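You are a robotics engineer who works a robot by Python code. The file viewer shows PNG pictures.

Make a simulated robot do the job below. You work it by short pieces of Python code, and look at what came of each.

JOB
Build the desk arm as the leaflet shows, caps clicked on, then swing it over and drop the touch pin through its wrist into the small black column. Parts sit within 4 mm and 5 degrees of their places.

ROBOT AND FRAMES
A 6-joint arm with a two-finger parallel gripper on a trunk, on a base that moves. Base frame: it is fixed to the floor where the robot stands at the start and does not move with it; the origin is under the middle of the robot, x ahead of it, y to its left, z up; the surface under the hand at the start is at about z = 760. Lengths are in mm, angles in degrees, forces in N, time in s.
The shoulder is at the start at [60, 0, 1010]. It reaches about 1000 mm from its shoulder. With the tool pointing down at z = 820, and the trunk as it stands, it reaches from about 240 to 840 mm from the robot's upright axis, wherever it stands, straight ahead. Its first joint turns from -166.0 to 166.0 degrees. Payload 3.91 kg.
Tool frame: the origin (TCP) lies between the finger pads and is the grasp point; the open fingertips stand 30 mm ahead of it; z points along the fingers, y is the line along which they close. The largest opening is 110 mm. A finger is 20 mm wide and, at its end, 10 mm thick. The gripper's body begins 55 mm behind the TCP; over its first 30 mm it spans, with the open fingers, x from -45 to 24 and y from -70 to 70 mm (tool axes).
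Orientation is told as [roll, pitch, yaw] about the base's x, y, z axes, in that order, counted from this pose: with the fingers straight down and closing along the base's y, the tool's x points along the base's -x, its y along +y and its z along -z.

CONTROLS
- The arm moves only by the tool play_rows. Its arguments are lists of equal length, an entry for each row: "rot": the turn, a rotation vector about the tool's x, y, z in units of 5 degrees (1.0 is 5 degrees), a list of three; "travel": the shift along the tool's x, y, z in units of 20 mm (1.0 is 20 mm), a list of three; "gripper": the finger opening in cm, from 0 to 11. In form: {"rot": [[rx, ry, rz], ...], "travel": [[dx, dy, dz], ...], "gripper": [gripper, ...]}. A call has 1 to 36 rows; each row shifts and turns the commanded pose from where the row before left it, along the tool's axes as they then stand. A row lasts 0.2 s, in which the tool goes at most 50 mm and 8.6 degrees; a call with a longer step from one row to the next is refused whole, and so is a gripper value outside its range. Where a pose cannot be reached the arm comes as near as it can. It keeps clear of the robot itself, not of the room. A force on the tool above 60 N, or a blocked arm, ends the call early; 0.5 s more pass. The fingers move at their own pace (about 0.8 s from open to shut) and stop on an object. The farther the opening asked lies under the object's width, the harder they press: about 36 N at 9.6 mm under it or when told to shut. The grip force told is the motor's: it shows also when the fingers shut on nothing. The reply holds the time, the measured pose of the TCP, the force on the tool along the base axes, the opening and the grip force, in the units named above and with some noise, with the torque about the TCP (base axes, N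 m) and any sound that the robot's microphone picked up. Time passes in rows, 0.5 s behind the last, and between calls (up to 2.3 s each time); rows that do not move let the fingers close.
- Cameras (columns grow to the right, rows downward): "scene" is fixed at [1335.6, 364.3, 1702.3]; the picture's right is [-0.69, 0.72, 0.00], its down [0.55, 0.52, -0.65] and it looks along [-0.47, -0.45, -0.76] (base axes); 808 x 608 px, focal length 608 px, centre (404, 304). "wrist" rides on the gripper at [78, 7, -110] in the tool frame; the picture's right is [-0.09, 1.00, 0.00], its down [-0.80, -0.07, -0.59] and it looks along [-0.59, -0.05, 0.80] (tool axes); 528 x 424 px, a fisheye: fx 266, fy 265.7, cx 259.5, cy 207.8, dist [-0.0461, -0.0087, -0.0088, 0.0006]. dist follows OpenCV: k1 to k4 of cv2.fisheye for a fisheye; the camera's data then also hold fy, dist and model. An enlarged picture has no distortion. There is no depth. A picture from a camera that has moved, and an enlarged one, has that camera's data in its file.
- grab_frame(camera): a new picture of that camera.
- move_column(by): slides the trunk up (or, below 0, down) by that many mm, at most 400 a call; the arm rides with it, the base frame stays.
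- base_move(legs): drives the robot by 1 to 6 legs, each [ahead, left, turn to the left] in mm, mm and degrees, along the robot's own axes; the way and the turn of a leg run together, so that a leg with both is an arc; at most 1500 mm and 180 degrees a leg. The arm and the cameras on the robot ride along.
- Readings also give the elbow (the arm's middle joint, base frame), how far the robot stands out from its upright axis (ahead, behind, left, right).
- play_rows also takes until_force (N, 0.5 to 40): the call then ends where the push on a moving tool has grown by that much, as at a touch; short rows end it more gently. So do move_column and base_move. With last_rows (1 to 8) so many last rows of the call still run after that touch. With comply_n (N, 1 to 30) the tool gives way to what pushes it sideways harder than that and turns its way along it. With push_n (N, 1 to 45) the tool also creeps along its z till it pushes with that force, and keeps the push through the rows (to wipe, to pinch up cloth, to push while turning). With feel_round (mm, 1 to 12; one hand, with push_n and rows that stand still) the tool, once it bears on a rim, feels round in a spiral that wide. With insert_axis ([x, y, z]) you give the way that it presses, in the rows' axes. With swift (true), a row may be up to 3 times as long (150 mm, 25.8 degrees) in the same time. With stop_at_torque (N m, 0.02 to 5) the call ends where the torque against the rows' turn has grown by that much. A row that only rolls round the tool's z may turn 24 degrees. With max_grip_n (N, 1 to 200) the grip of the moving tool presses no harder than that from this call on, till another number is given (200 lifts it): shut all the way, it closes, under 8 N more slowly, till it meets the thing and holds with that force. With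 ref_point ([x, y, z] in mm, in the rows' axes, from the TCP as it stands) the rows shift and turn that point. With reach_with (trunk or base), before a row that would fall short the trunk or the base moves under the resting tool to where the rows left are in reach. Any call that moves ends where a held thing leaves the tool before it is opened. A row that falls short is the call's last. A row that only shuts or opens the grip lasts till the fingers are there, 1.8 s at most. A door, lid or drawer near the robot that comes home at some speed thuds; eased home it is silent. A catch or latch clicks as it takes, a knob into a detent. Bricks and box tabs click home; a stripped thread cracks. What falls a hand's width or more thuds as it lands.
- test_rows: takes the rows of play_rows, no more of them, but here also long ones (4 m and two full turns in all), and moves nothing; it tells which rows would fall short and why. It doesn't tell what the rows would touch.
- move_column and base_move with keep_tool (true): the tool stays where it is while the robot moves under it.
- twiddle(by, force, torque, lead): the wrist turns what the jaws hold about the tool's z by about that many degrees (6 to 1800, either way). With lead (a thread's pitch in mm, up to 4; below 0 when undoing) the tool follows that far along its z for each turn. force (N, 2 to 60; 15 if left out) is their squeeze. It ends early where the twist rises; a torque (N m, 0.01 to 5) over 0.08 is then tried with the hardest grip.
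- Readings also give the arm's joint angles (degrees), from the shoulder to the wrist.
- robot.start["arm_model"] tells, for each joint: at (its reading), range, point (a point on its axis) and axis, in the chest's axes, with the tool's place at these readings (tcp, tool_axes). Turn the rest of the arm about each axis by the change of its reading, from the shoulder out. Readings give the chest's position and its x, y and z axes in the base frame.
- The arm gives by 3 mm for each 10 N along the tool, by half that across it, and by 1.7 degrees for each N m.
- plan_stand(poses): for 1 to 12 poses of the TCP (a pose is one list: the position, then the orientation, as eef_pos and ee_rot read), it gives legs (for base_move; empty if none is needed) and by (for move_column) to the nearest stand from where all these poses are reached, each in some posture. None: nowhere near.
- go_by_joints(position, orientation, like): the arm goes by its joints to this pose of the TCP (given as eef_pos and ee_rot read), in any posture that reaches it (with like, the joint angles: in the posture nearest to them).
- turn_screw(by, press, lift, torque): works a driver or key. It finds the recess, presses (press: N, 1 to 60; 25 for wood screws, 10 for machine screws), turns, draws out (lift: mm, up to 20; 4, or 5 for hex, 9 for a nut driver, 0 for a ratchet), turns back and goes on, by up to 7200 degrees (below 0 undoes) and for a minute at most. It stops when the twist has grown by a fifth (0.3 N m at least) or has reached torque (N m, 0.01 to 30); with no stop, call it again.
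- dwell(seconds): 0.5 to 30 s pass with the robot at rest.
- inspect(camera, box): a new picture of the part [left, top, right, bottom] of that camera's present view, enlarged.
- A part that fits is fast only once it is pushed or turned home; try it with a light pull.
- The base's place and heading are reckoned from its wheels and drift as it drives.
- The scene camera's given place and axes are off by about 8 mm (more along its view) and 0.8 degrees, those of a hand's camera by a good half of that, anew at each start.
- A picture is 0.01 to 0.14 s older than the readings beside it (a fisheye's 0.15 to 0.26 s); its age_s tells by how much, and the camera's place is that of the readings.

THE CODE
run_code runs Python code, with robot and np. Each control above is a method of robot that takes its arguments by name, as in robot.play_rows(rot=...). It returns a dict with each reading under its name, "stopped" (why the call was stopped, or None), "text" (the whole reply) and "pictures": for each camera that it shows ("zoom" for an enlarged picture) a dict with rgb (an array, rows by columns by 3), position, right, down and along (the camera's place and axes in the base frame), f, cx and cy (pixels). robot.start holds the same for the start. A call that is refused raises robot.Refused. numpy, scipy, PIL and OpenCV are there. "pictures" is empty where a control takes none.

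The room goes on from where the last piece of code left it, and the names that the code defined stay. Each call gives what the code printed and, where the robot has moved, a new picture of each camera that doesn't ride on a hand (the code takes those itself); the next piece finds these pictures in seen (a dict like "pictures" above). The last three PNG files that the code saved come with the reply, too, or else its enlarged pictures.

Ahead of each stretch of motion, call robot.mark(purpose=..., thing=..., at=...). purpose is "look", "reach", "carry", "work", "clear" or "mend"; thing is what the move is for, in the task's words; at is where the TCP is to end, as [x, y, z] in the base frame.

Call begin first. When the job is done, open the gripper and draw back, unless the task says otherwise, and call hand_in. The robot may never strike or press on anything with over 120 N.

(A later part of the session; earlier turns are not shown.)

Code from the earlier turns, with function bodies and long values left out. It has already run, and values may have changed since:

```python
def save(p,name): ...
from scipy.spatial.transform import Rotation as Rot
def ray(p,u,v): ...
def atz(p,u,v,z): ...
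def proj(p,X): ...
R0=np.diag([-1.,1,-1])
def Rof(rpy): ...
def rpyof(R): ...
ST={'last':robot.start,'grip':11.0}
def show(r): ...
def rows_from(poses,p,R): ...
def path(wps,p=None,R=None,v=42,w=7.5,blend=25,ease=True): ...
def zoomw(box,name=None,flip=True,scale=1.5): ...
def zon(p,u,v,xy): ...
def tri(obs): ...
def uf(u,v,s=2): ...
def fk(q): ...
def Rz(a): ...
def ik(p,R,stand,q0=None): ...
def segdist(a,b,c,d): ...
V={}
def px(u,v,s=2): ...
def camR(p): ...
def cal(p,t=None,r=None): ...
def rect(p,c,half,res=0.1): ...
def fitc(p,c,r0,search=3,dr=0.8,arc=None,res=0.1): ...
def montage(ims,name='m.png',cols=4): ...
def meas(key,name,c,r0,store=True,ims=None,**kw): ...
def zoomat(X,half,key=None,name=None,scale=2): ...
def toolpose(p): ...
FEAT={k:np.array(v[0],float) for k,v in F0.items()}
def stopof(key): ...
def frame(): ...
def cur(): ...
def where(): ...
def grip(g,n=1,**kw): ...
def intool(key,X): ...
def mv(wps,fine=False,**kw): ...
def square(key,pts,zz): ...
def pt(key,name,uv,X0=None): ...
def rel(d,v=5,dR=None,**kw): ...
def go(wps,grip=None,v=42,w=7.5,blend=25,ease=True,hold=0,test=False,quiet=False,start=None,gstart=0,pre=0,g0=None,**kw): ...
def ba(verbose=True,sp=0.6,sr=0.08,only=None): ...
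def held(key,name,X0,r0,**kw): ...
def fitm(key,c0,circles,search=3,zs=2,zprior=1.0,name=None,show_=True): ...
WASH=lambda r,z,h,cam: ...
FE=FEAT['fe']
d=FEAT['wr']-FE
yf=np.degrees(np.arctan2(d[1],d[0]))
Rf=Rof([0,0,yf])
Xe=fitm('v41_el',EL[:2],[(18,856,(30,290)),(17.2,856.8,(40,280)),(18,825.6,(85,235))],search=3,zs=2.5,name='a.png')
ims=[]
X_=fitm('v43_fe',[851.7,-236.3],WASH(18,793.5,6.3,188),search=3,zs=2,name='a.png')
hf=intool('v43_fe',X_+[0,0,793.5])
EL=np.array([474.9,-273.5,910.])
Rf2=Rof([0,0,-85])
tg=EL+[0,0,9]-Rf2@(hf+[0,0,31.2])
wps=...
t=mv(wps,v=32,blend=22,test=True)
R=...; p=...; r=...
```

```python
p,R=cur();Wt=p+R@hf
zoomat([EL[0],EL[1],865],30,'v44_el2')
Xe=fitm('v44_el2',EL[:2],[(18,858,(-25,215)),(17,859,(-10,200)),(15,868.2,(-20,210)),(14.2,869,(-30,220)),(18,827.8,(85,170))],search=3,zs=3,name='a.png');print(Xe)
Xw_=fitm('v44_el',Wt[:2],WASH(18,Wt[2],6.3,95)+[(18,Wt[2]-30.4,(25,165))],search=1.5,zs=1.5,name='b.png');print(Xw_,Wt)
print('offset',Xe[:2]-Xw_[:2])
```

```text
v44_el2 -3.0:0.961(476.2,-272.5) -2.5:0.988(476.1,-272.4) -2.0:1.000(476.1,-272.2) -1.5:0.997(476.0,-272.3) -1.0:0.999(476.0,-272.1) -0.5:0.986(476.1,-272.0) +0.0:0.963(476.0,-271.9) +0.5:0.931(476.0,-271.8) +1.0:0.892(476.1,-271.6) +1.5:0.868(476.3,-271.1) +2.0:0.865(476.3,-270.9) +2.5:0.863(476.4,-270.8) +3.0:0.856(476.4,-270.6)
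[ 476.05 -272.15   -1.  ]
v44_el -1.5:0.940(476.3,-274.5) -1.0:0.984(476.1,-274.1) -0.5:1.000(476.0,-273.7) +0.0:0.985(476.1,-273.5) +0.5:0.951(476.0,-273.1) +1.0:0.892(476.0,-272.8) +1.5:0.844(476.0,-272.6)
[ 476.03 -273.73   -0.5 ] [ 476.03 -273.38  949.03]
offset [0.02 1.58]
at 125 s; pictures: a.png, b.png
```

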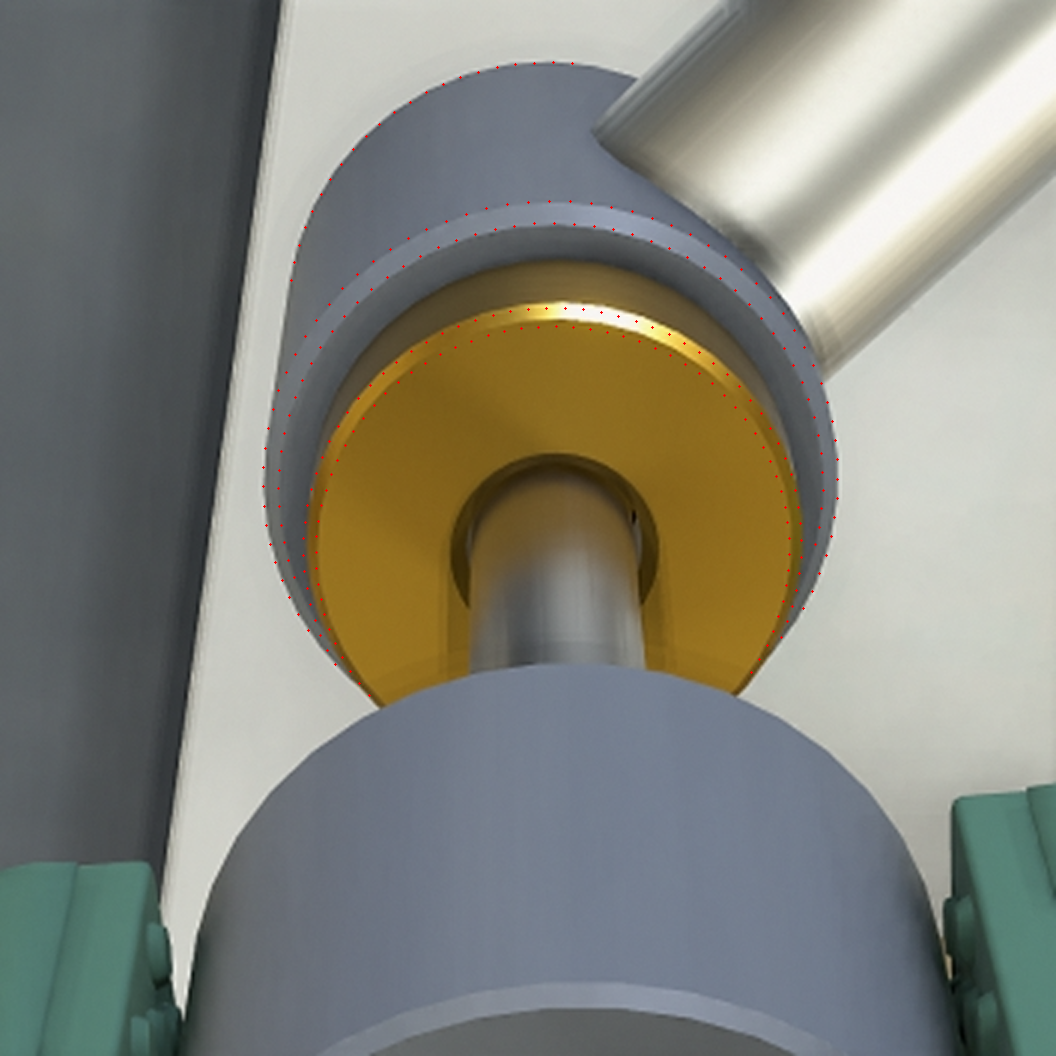

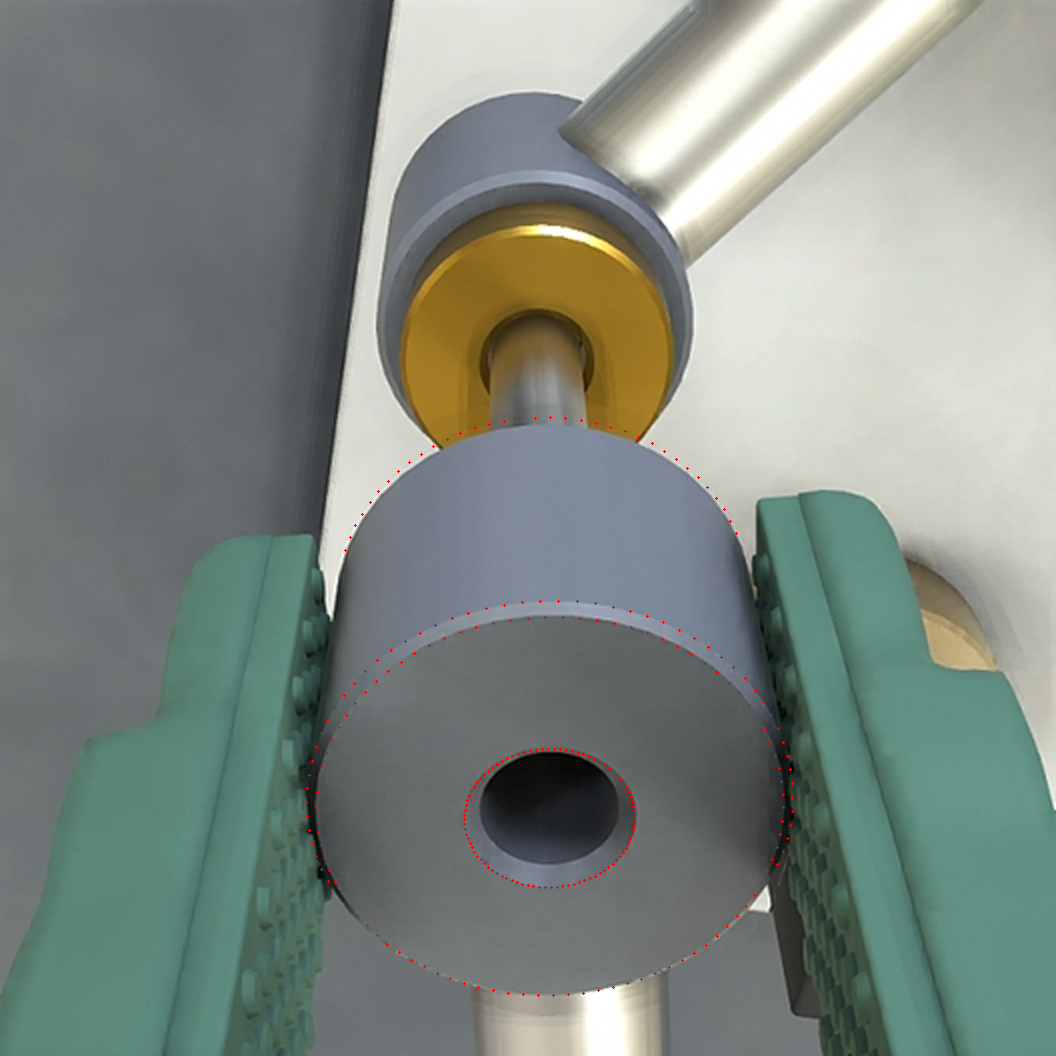

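```python
for key,cam in (('v43_fe',188),('v44_el',95)):
    p_,R_=toolpose(V[key]);T_=p_+R_@hf
    A=fitm(key,T_[:2],WASH(18,T_[2]-0.25,6.3,cam),search=1,zs=0,show_=False)
    for h in (28.4,29.4,30.4):
        Bm=fitm(key,A[:2],[(18,T_[2]-0.25-h,(cam-65,cam+65))],search=1.5,zs=0,show_=False)
        print(key,h,'top',intool(key,A+[0,0,T_[2]-.25]),'bottom',intool(key,Bm+[0,0,T_[2]-.25-h]))
```

```text
v43_fe 28.4 top [-1.02 -0.01  2.56] bottom [-0.69 -0.   30.96]
v43_fe 29.4 top [-1.02 -0.01  2.56] bottom [-1.09 -0.01 31.96]
v43_fe 30.4 top [-1.02 -0.01  2.56] bottom [-1.55  0.03 32.96]
v44_el 28.4 top [-0.96 -0.05  2.56] bottom [-0.64 -0.06 30.96]
v44_el 29.4 top [-0.96 -0.05  2.56] bottom [-1.08 -0.1  31.96]
v44_el 30.4 top [-0.96 -0.05  2.56] bottom [-1.48 -0.09 32.96]
at 125 s; pictures: none, as the robot has not moved
```

```python
p,R=cur();d=np.array([0.0,1.45,0])
r=mv([(p+d+[0,0,-5],R),(p+d+[0,0,-55.5],R)],fine=True,v=4,blend=2,until_force=9)
p,R=cur();zoomat(p+[0,0,-12],38,'v45_el','a.png')
z=robot.inspect(camera='scene',box=[400,140,520,260]); save(z['pictures']['zoom'],'b.png')
```

```text
t 126.8 pos [475.4, -270.9, 935.1] rot [-0.1, -0.4, -84.8] F [-2.1, 0.1, -0.5] T [0.01, 0.02, -0.03] gap 35.1 gf 36.2 stop stopped in row 7: the force on the tool changed by as much as was asked; the commanded pose now lies on the row's line, as far along as the tool got
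    joint angles: [70.8, 33.2, 0.0, 114.6, -0.5, 31.7, 14.9]
    joints allow a turn about the tool's z of: [160.0, -180.0]
    stopped in row 7: the force on the tool changed by as much as was asked; the commanded pose now lies on the row's line, as far along as the tool got
   tool(cam) [ 474.86 -270.24  935.02] [ -0.11  -0.59 -84.9 ] err [-1.12  0.87 39.19]
at 127 s; pictures: scene, a.png, b.png
```

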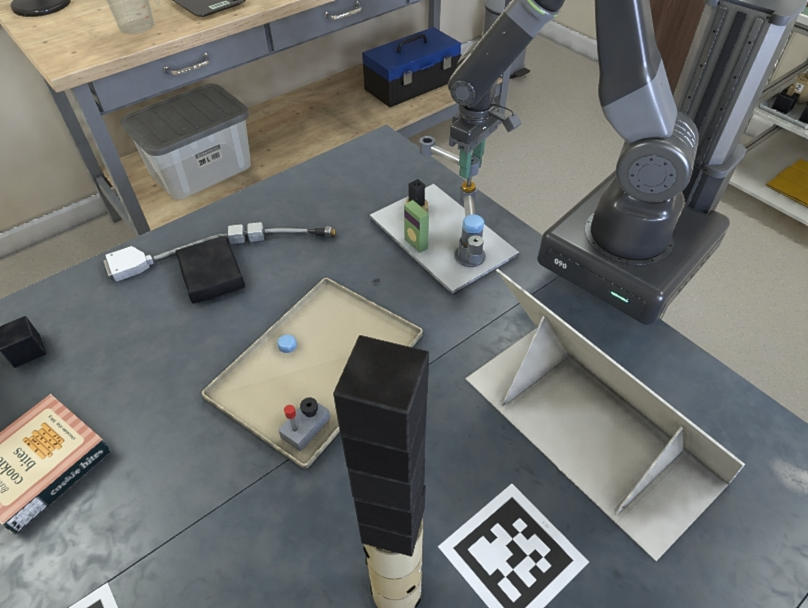

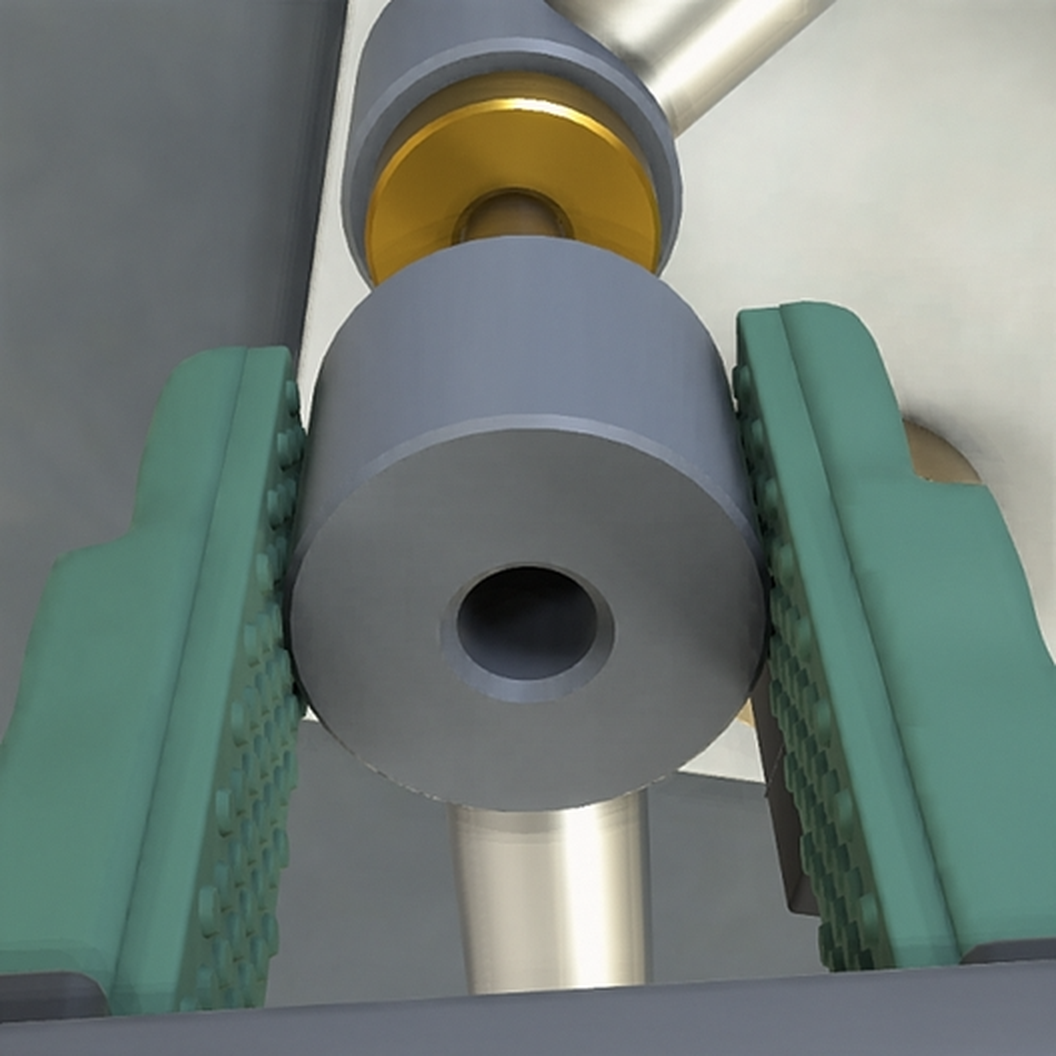

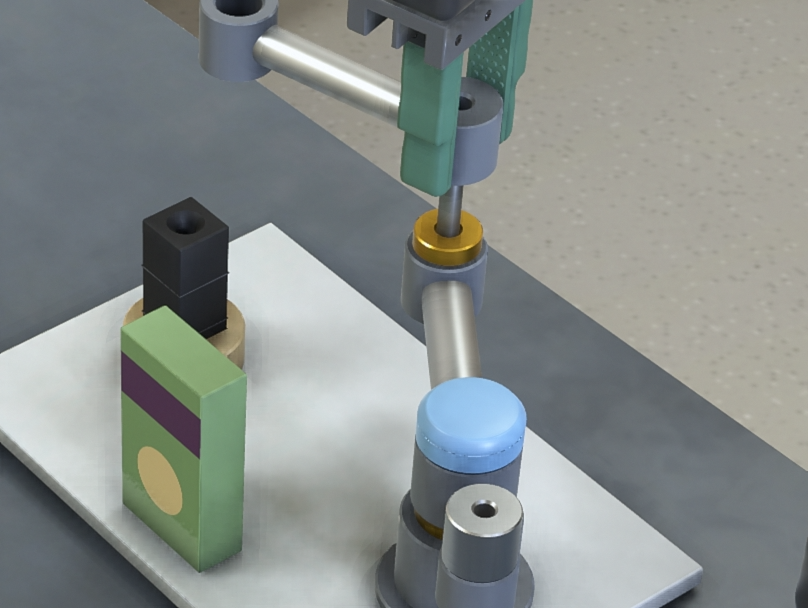

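```python
p,R=cur();Wt=p+R@np.array([-1.0,-0.03,2.56])
zoomat([EL[0],EL[1],865],32,'v45_el2')
Xe=fitm('v45_el2',EL[:2],[(18,857,(-15,205)),(17,858,(-10,200)),(18,826.8,(85,170))],search=3,zs=3,name='a.png');print(Xe)
Xw_=fitm('v45_el',Wt[:2],WASH(18,Wt[2],6.3,95),search=1.5,zs=1);print(Xw_,Wt)
Bm=fitm('v45_el',Xw_[:2],[(18,Wt[2]-29.2,(30,160))],search=1.5,zs=0,show_=False);print('bottom',Bm,intool('v45_el',Bm+[0,0,Wt[2]-29.2]))
print('offset',Xe[:2]-Bm[:2])
```

```text
v45_el2 -3.0:0.774(474.2,-272.3) -2.5:0.825(474.4,-272.1) -2.0:0.884(474.4,-271.9) -1.5:0.936(474.4,-271.8) -1.0:0.976(474.4,-271.6) -0.5:0.997(474.4,-271.5) +0.0:1.000(474.4,-271.3) +0.5:0.993(474.4,-271.1) +1.0:0.969(474.4,-271.0) +1.5:0.932(474.4,-270.9) +2.0:0.887(474.4,-270.7) +2.5:0.846(474.4,-270.6) +3.0:0.816(474.4,-270.4)
[ 474.4 -271.3    0. ]
v45_el -1.0:0.836(475.3,-272.1) -0.5:0.908(475.0,-271.6) +0.0:0.972(475.0,-271.3) +0.5:1.000(475.0,-271.0) +1.0:0.975(474.9,-270.7)
[ 474.96 -270.97    0.5 ] [ 474.91 -271.27  932.47]
bottom [ 474.91 -271.52    0.  ] [-0.95  0.   31.76]
offset [-0.51  0.22]
at 127 s; pictures: a.png
```

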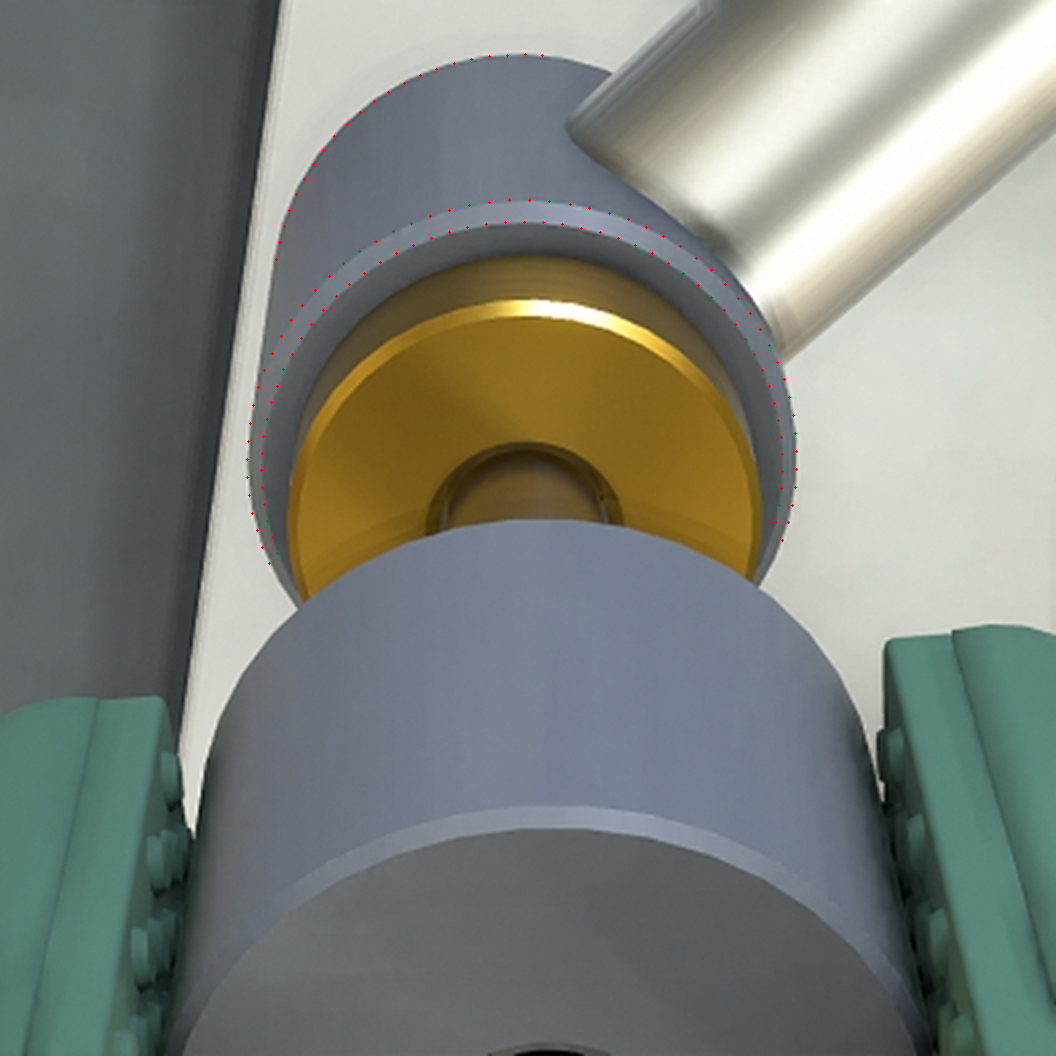

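```python
p,R=cur();d=np.array([-0.6,0.1,0]);Rl=Rof([0,-0.1,0])@R0.T@Rof([0,0,-84.9])
print(rpyof(Rl))
Rl=Rot.from_euler('x',0.45,degrees=True).as_matrix()@R if False else Rof([0,-0.1,-84.9])
# pivot about the hub's foot so that levelling does not drag it sideways
foot=p+R@np.array([-1,0,32.5]);q=foot+d-Rl@np.array([-1,0,32.5]);print(q-p)
r=mv([(q+[0,0,-1],Rl),(q+[0,0,-39],Rl)],fine=True,v=3.5,blend=1,until_force=12)
p,R=cur();zoomat(p+[0,0,-12],38,'v46_el','a.png')
z=robot.inspect(camera='scene',box=[400,140,520,260]); save(z['pictures']['zoom'],'b.png')
```

```text
[  0.1   -0.01 -84.9 ]
[-0.64 -0.18  0.01]
t 129.6 pos [473.4, -270.5, 898.2] rot [0.1, 0.4, -84.9] F [-1.8, -2.0, 6.4] T [0.06, -0.15, -0.01] gap 35.1 gf 35.2 stop None
    joint angles: [71.3, 39.4, 0.0, 114.7, 0.6, 26.2, 13.3]
    joints allow a turn about the tool's z of: [160.0, -180.0]
   tool(cam) [ 473.09 -270.63  898.4 ] [  0.15   0.28 -84.75] err [-1.13 -0.2   2.37]
at 130 s; pictures: scene, a.png, b.png
```

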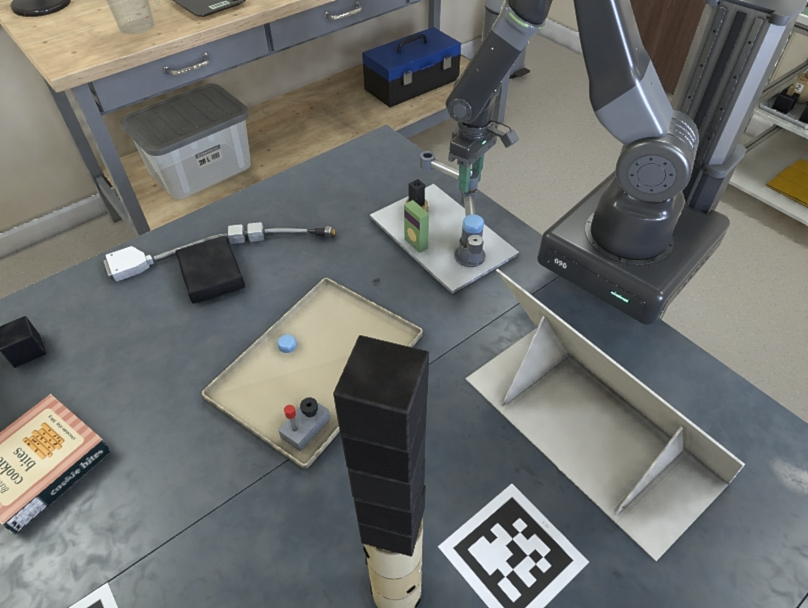

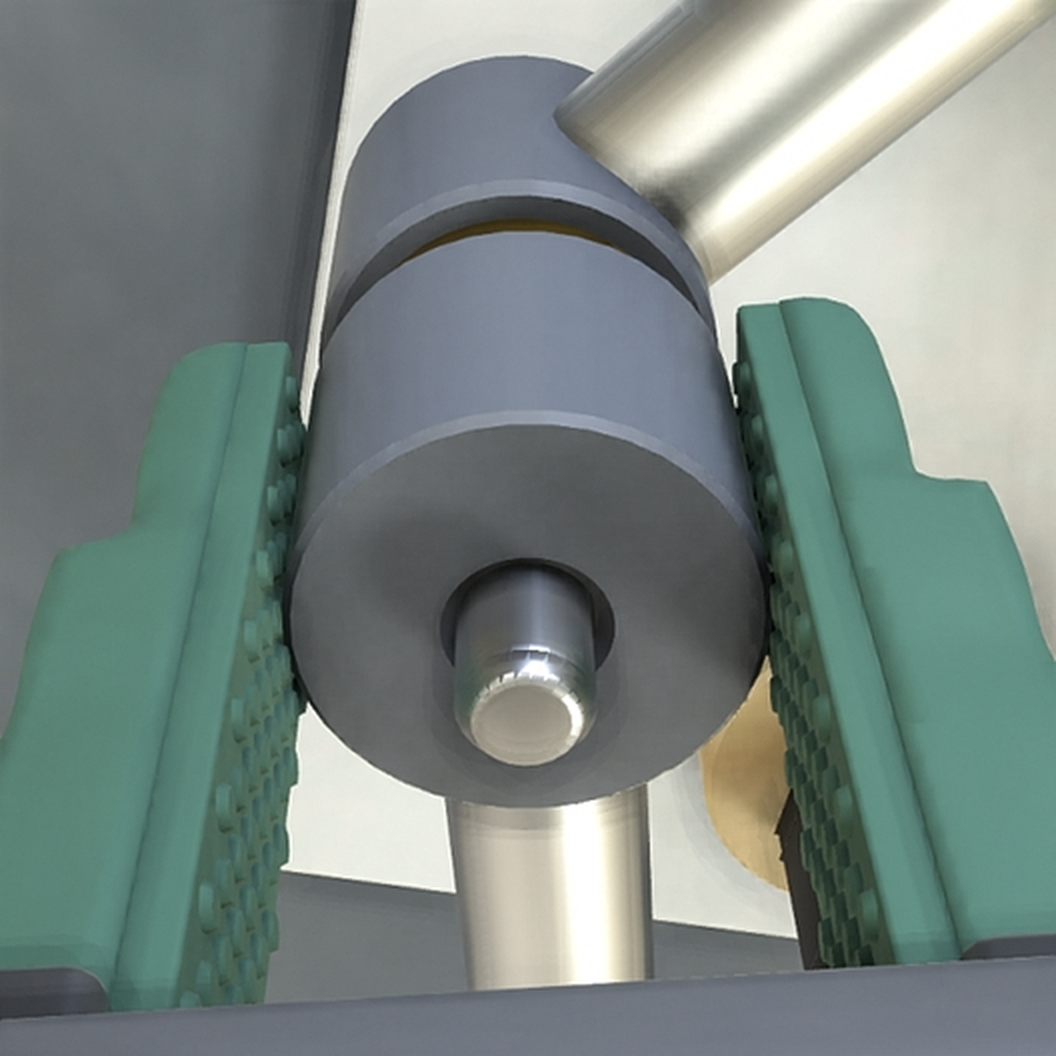

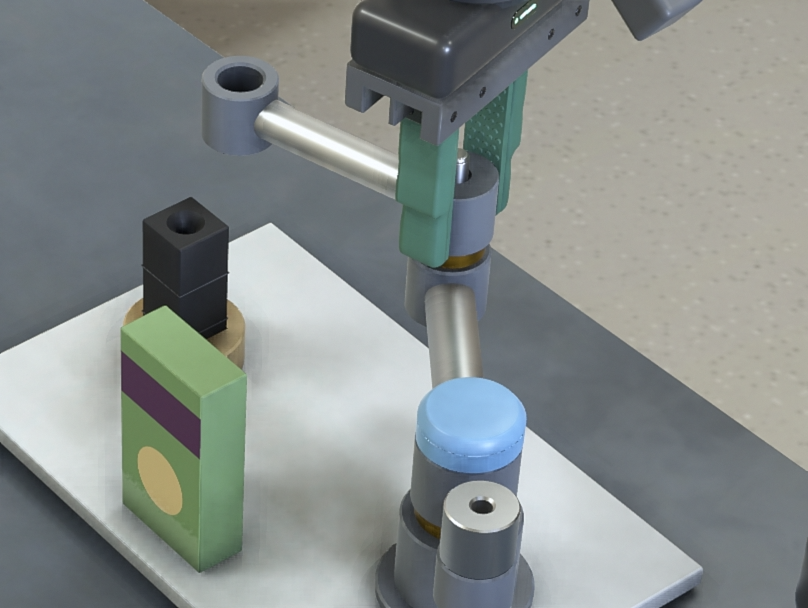

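```python
p,R=cur();ST['cmd']=None
SC=np.array([985.5,-293.5,762.]);Rk=Rof([0,0,-50])
robot.mark(purpose='clear',thing='forearm',at=[p[0],p[1],955])
r=mv([([p[0],p[1],955],R)],grip=5.0,pre=1,v=32)
zoomat([EL[0],EL[1],890],36,'v47_el')
Xe=fitm('v47_el',[473.3,-271.5],WASH(18,897,6.3,95)[:2]+[(18,856,(35,170)),(17,857,(35,170))],search=3,zs=2.5,name='a.png');print(Xe)
ims=[];Xpin,_=meas('v47_el','epinS',[Xe[0],Xe[1],907.2+Xe[2]],4.1,ims=ims,dr=.2,search=2,store=False)
robot.mark(purpose='reach',thing='small cap',at=[SC[0],SC[1],825])
r=mv([([p[0]+50,p[1]-2,958],Rof([0,0,-82])),([720,-282,940],Rof([0,0,-66])),([SC[0]-30,SC[1],875],Rk),([SC[0],SC[1],825],Rk)],blend=35)
zoomat(SC+[0,0,8],30,'v48_sc','b.png')
Xb,rb=meas('v48_sc','scapb',SC,18.1,store=False,ims=ims,dr=.3,search=3,arc=(65,195))
meas('v48_sc','scapt',SC+[0,0,12.5],17.8,store=False,ims=ims,dr=.5,search=4,arc=(-120,20))
montage(ims)
```

```text
t 131.8 pos [475.0, -270.2, 952.3] rot [0.1, 0.5, -84.9] F [-0.3, 0.0, 0.3] T [-0.01, -0.01, -0.02] gap 50.0 gf 0.1 stop None
    joint angles: [71.2, 30.7, 0.0, 113.4, 0.5, 36.2, 13.5]
    joints allow a turn about the tool's z of: [160.0, -180.0]
   tool(cam) [ 474.88 -270.13  953.23] [  0.28   0.47 -84.71] err [ 1.79  0.49 -1.77]
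v47_el -2.5:0.919(472.9,-274.1) -2.0:0.941(472.9,-273.9) -1.5:0.948(472.9,-273.8) -1.0:0.939(472.9,-273.6) -0.5:0.925(472.3,-273.1) +0.0:0.956(472.4,-272.9) +0.5:0.985(472.5,-272.6) +1.0:1.000(472.5,-272.4) +1.5:0.996(472.5,-272.2) +2.0:0.974(472.5,-272.0) +2.5:0.976(472.6,-271.3)
[ 472.5  -272.45    1.  ]
v47_el    epinS    [ 472.51 -272.54  908.2 ] r 3.94 res 0.05
t 136.0 pos [986.9, -296.1, 820.8] rot [-0.1, 0.2, -50.2] F [0.3, 0.4, -0.3] T [0.0, 0.02, 0.02] gap 50.0 gf 0.0 stop None
    joint angles: [28.3, 72.5, 0.0, 49.9, 0.1, 57.7, 22.2]
    joints allow a turn about the tool's z of: [150.0, -190.0]
   tool(cam) [ 985.76 -294.73  818.97] [ -0.1    0.1  -50.18] err [ 0.26 -1.23 -6.03]
v48_sc    scapb    [ 986.72 -293.83  762.  ] r 17.97 res 0.01
v48_sc    scapt    [ 986.34 -293.38  774.5 ] r 17.97 res 0.00
at 136 s; pictures: scene, a.png, b.png, m.png
```

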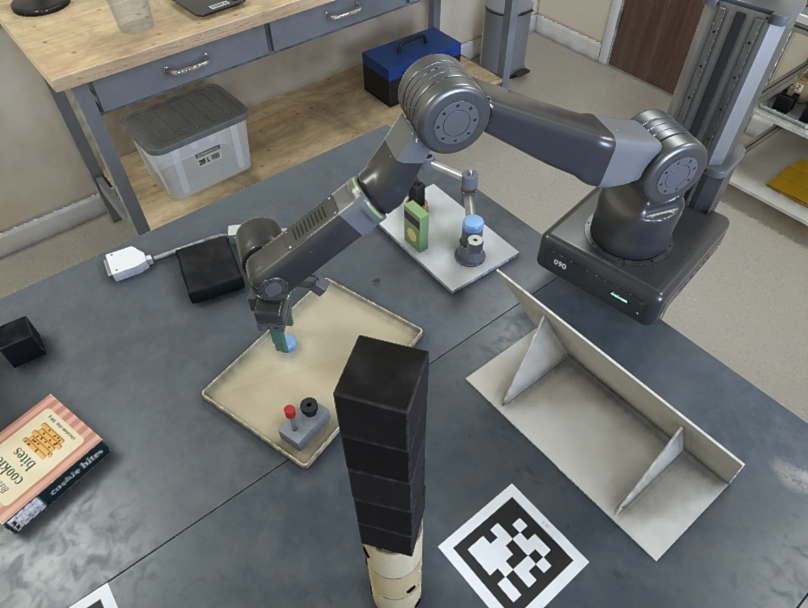

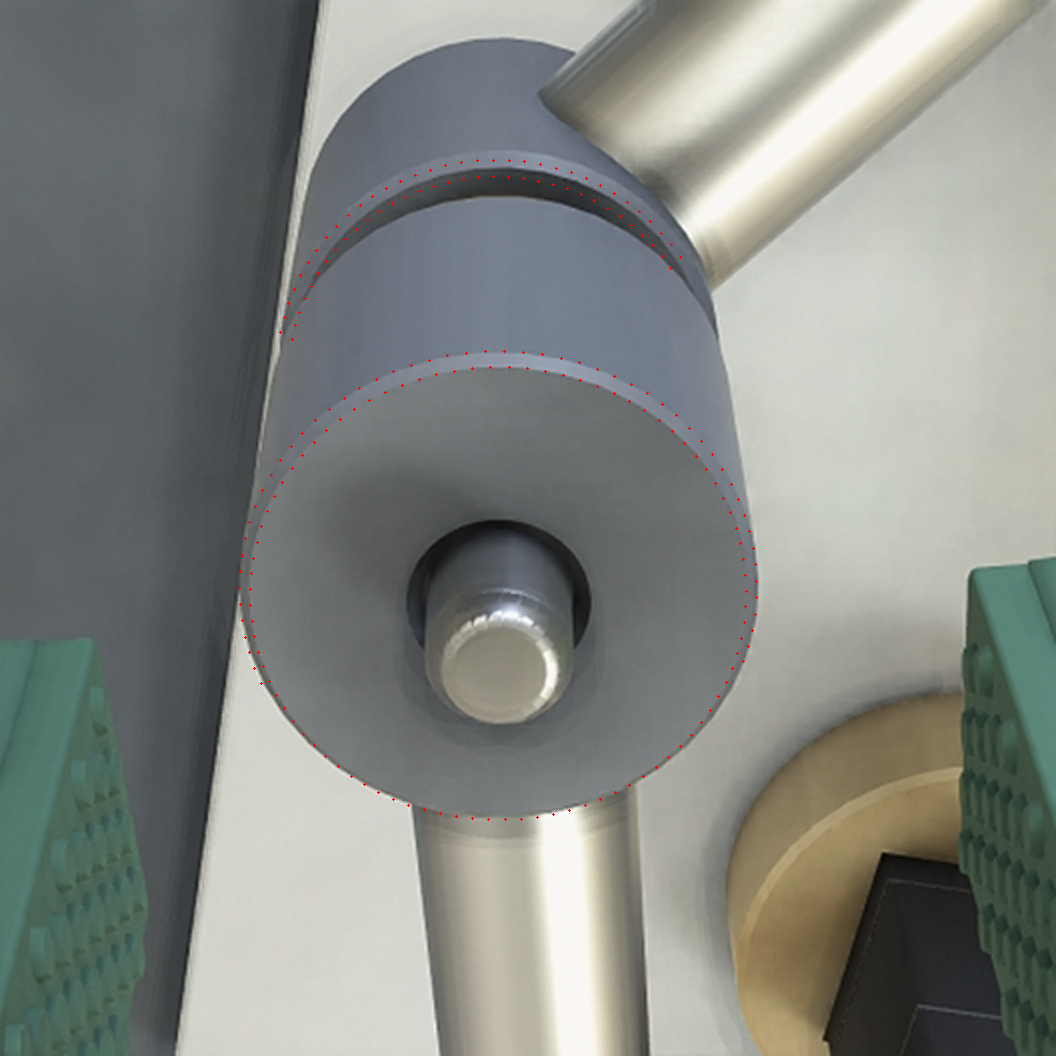

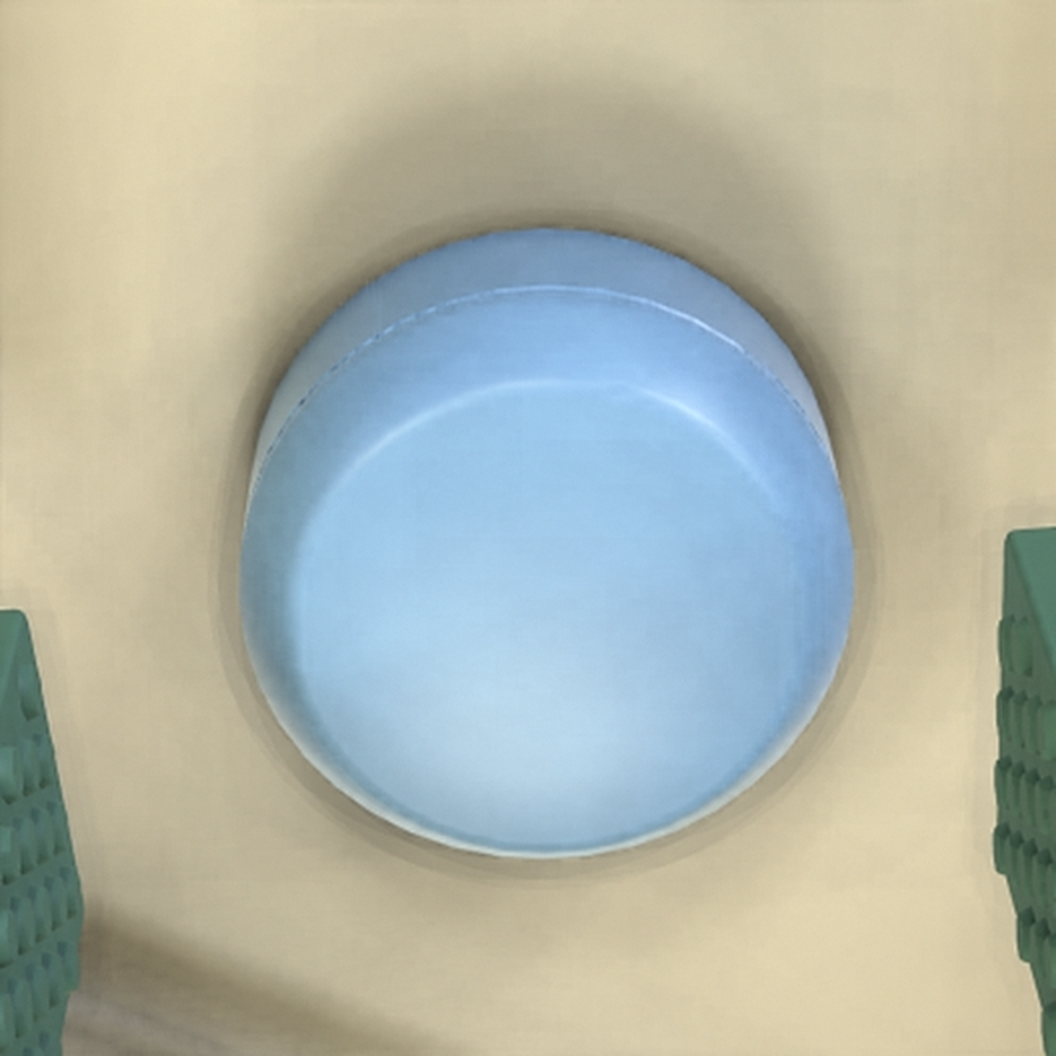

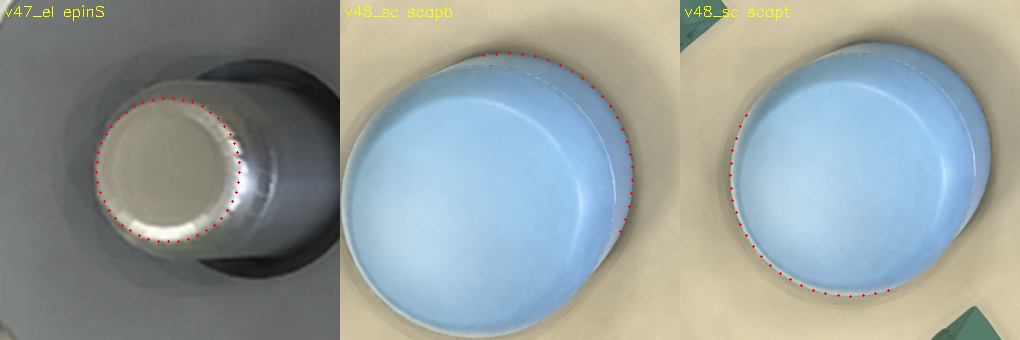

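```python
robot.mark(purpose='reach',thing='small cap',at=[986.6,-293.7,794])
r=mv([([986.6,-293.7,794],Rk)],fine=True,v=14,grip=4.6)
r=grip(0,n=2);p,R=where()
zoomat(SC+[0,0,8],30,'v49_sc')
CAP=lambda r,z,cam:[(r,z,(cam-68,cam+68)),(r,z+8,(cam-60,cam+60)),(r-.15,z+12.3,(cam+115,cam+245))]
X_=fitm('v49_sc',[986.6,-293.7],CAP(18.05,762,130),search=3,zs=2,name='a.png');hk=intool('v49_sc',X_+[0,0,762]);print(X_,hk)
assert 33<r['finger_gap']<37
EL=np.array([472.7,-272.5,908.5]);Rk2=Rof([0,0,-50])
tg=EL+[0,0,9]-Rk2@hk;print(tg)
robot.mark(purpose='carry',thing='small cap',at=[tg[0],tg[1],930])
r=mv([([p[0],p[1],840],Rk),([880,-290,940],Rk),([520,-275,975],Rk2),([tg[0],tg[1],968],Rk2),(tg,Rk2)],v=36,blend=24)
p,R=cur();zoomat(EL+[0,0,-3],34,'v50_el','b.png')
```

```text
t 137.1 pos [989.3, -292.7, 797.0] rot [0.0, -0.1, -49.7] F [-0.1, 0.2, -0.1] T [-0.01, 0.01, 0.0] gap 46.3 gf 0.1 stop None
    joint angles: [28.1, 74.7, 0.0, 49.4, 0.0, 55.7, 22.0]
    joints allow a turn about the tool's z of: [150.0, -190.0]
   tool(cam) [ 987.66 -294.21  797.11] [  0.02  -0.23 -49.71] err [ 1.06 -0.51  3.11]
t 138.3 pos [989.4, -292.5, 796.9] rot [0.0, 0.1, -49.8] F [0.0, 0.1, 0.4] T [0.0, -0.01, -0.03] gap 34.8 gf 35.8 stop None
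    mean force: [-0.16, -0.08, 0.12]
    joint angles: [28.1, 74.8, 0.0, 49.2, 0.0, 56.0, 22.0]
    joints allow a turn about the tool's z of: [150.0, -190.0]
   tool(cam) [ 988.08 -292.36  797.25] [ -0.03   0.04 -49.69]
v49_sc -2.0:0.881(989.2,-294.7) -1.5:0.933(989.6,-293.9) -1.0:0.953(989.4,-293.7) -0.5:0.943(989.1,-293.7) +0.0:0.999(988.9,-293.4) +0.5:1.000(988.6,-293.2) +1.0:0.914(988.5,-293.0) +1.5:0.819(988.1,-292.6) +2.0:0.784(988.4,-292.8)
[ 988.65 -293.2     0.5 ] [-1.04 -0.09 34.75]
[ 472.1  -271.64  952.25]
t 143.3 pos [472.1, -271.0, 950.9] rot [0.1, 0.2, -50.2] F [-0.1, -1.0, -0.6] T [0.01, 0.0, -0.01] gap 34.8 gf 36.3 stop None
    joint angles: [71.4, 30.9, 0.0, 113.8, -0.1, 35.5, -20.7]
    joints allow a turn about the tool's z of: [190.0, -150.0]
   tool(cam) [ 470.18 -271.1   951.71] [ -0.04   0.07 -50.18] err [-1.92  0.54 -0.54]
at 143 s; pictures: scene, a.png, b.png
```

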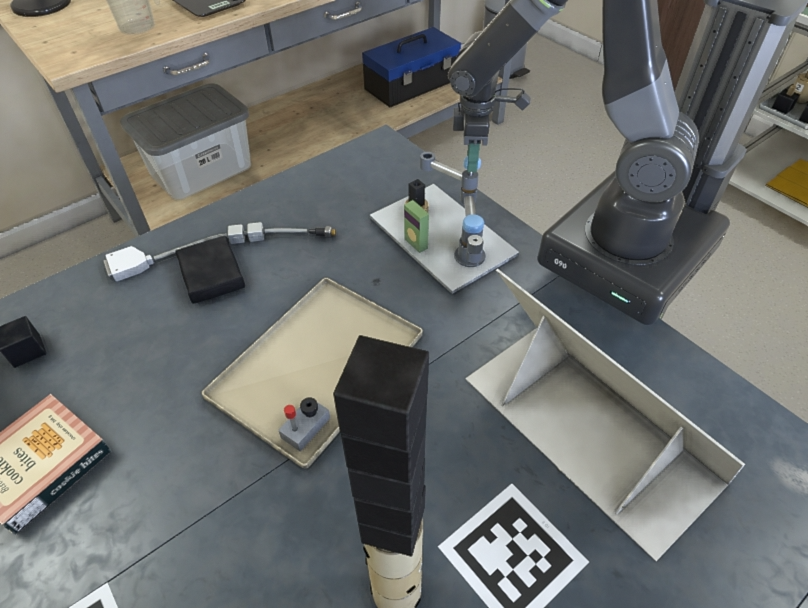

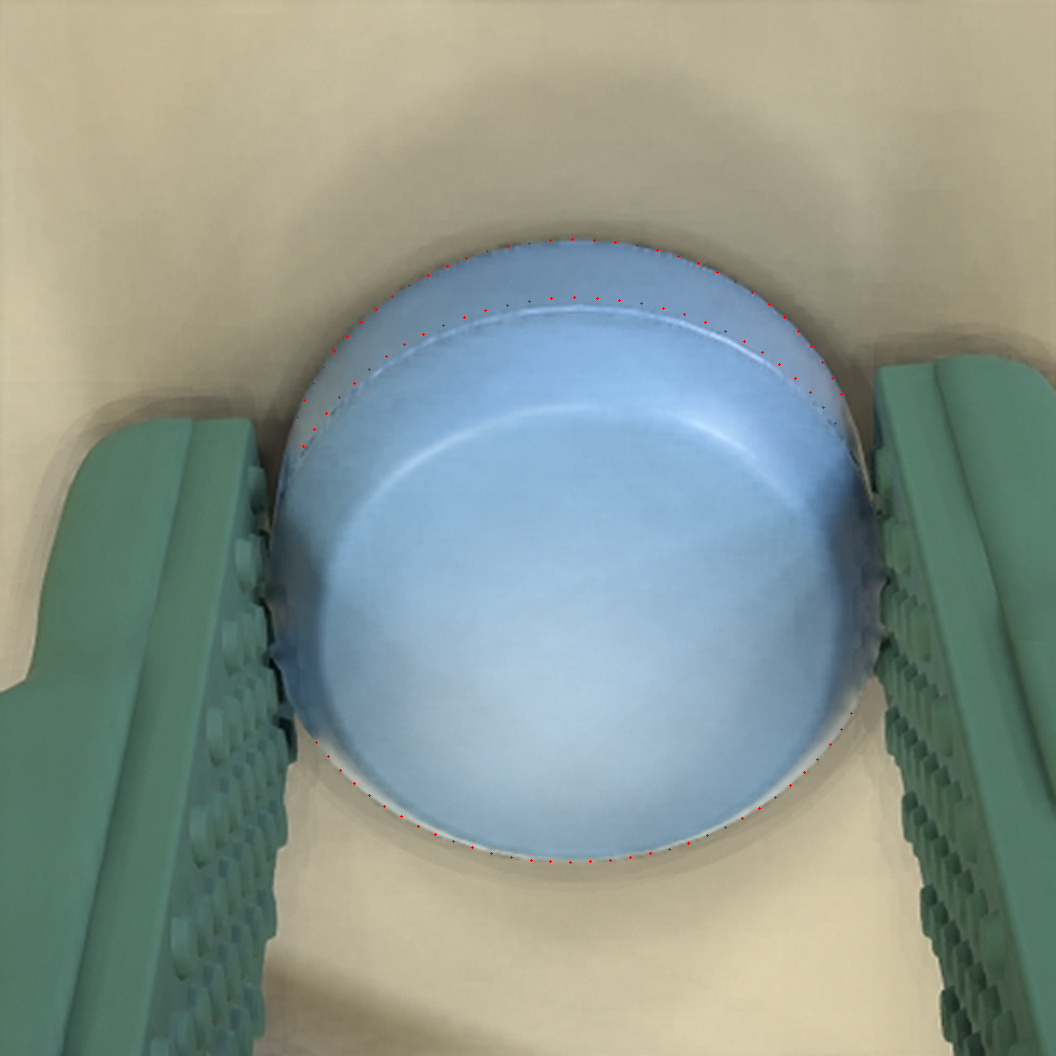

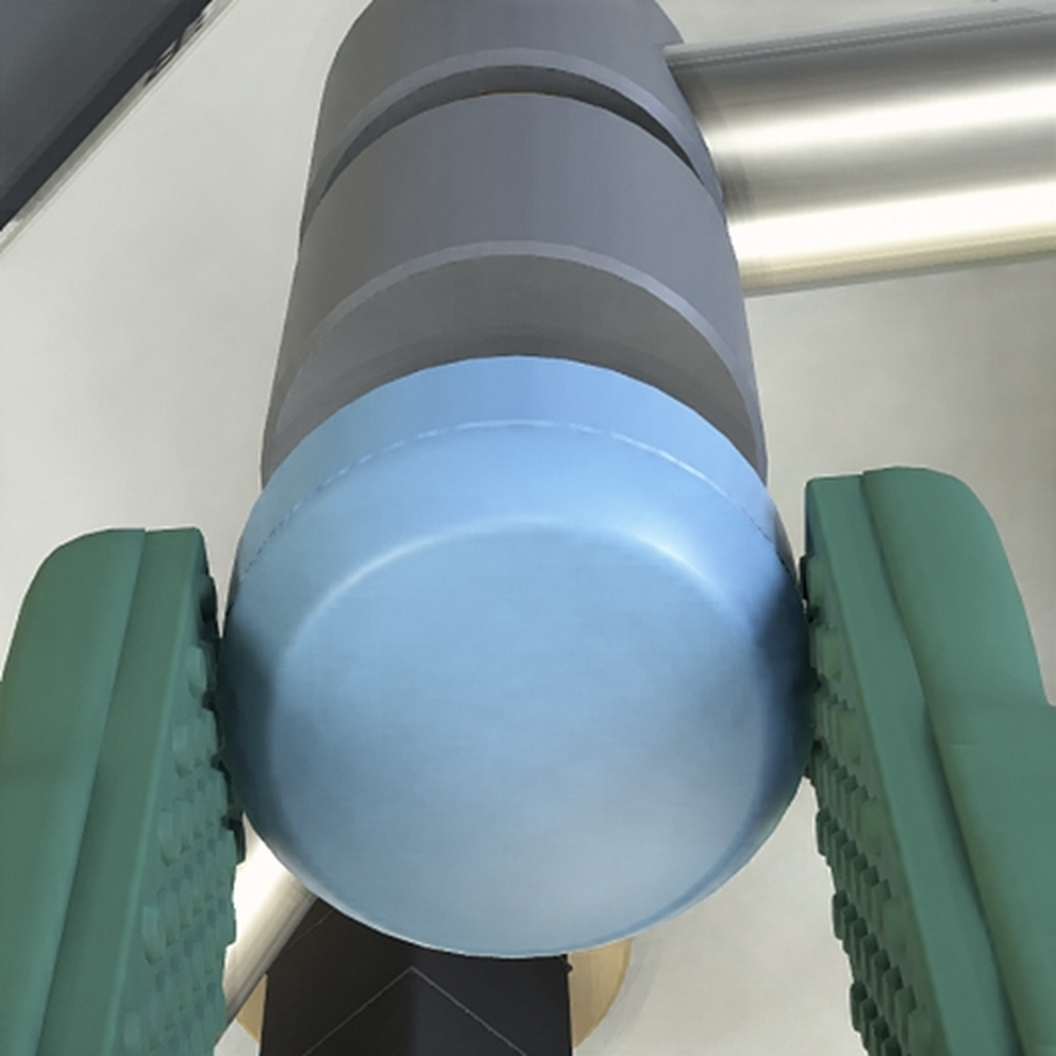

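```python
p,R=cur();Wt=p+R@hk
Xe=fitm('v50_el',EL[:2],[(18,897,(35,225)),(17.2,897.8,(45,215)),(18,867.8,(65,195),(0.2,0.4)),(18,856,(70,190),(0.3,0.6)),(17,857,(75,185),(0.3,0.6))],search=3.5,zs=3,name='a.png');print(Xe)
Xw_=fitm('v50_el',Wt[:2],CAP(18.05,Wt[2],130)[::2],search=1.5,zs=1);print(Xw_,Wt)
print('offset',Xe[:2]-Xw_[:2])
```

```text
v50_el -3.0:0.978(471.8,-272.9) -2.5:0.994(471.6,-272.9) -2.0:1.000(471.6,-272.7) -1.5:0.997(471.4,-272.6) -1.0:0.995(471.3,-272.4) -0.5:0.981(471.2,-272.3) +0.0:0.960(471.1,-272.1) +0.5:0.934(471.1,-272.1) +1.0:0.904(471.0,-271.9) +1.5:0.873(470.9,-271.8) +2.0:0.837(470.8,-271.6) +2.5:0.814(470.6,-271.6) +3.0:0.790(470.7,-271.2)
[ 471.35 -272.45   -1.  ]
v50_el -1.0:0.872(471.0,-272.4) -0.5:0.982(470.8,-272.2) +0.0:1.000(470.7,-271.9) +0.5:0.891(470.5,-271.7) +1.0:0.704(470.3,-271.3)
[ 470.73 -271.94    0.  ] [ 470.73 -271.94  916.96]
offset [ 0.62 -0.51]
at 143 s; pictures: a.png
```

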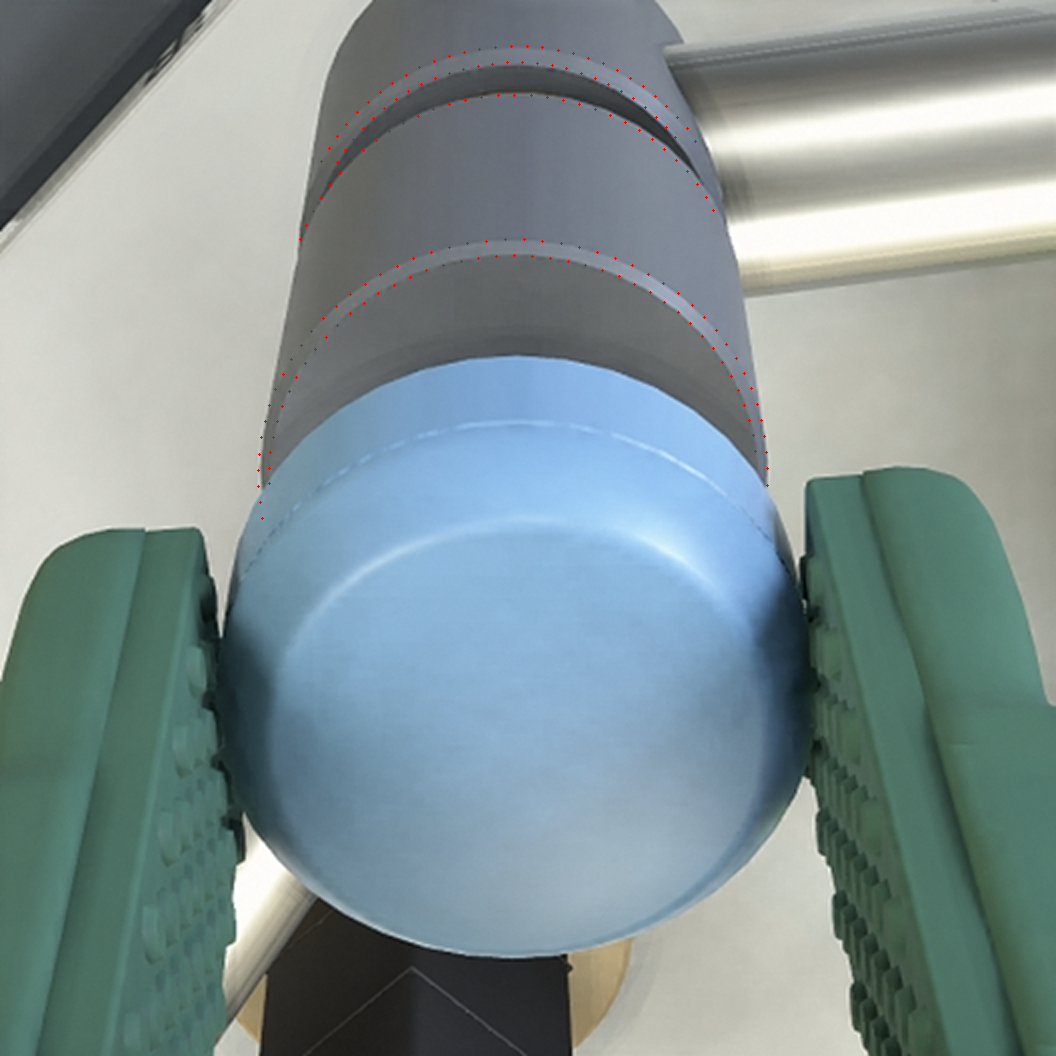

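```python
p,R=cur();d=np.array([0.55,-0.55,0])
r=mv([(p+d+[0,0,-5],R),(p+d+[0,0,-25],R)],fine=True,v=3.5,blend=2,until_force=6)
p,R=cur();zoomat(EL+[0,0,-10],34,'v51_el','a.png')
```

```text
t 145.7 pos [472.0, -270.9, 930.8] rot [0.1, 0.2, -50.2] F [-1.3, -0.5, 0.6] T [0.0, 0.01, -0.02] gap 34.8 gf 36.2 stop stopped in row 9: the force on the tool changed by as much as was asked; the commanded pose now lies on the row's line, as far along as the tool got
    joint angles: [71.2, 34.1, 0.0, 114.2, -0.1, 31.8, -20.5]
    joints allow a turn about the tool's z of: [190.0, -150.0]
    stopped in row 9: the force on the tool changed by as much as was asked; the commanded pose now lies on the row's line, as far along as the tool got
   tool(cam) [ 473.32 -271.89  931.05] [  0.11  -0.05 -50.29] err [ 2.59 -0.23  4.35]
at 146 s; pictures: scene, a.png
```

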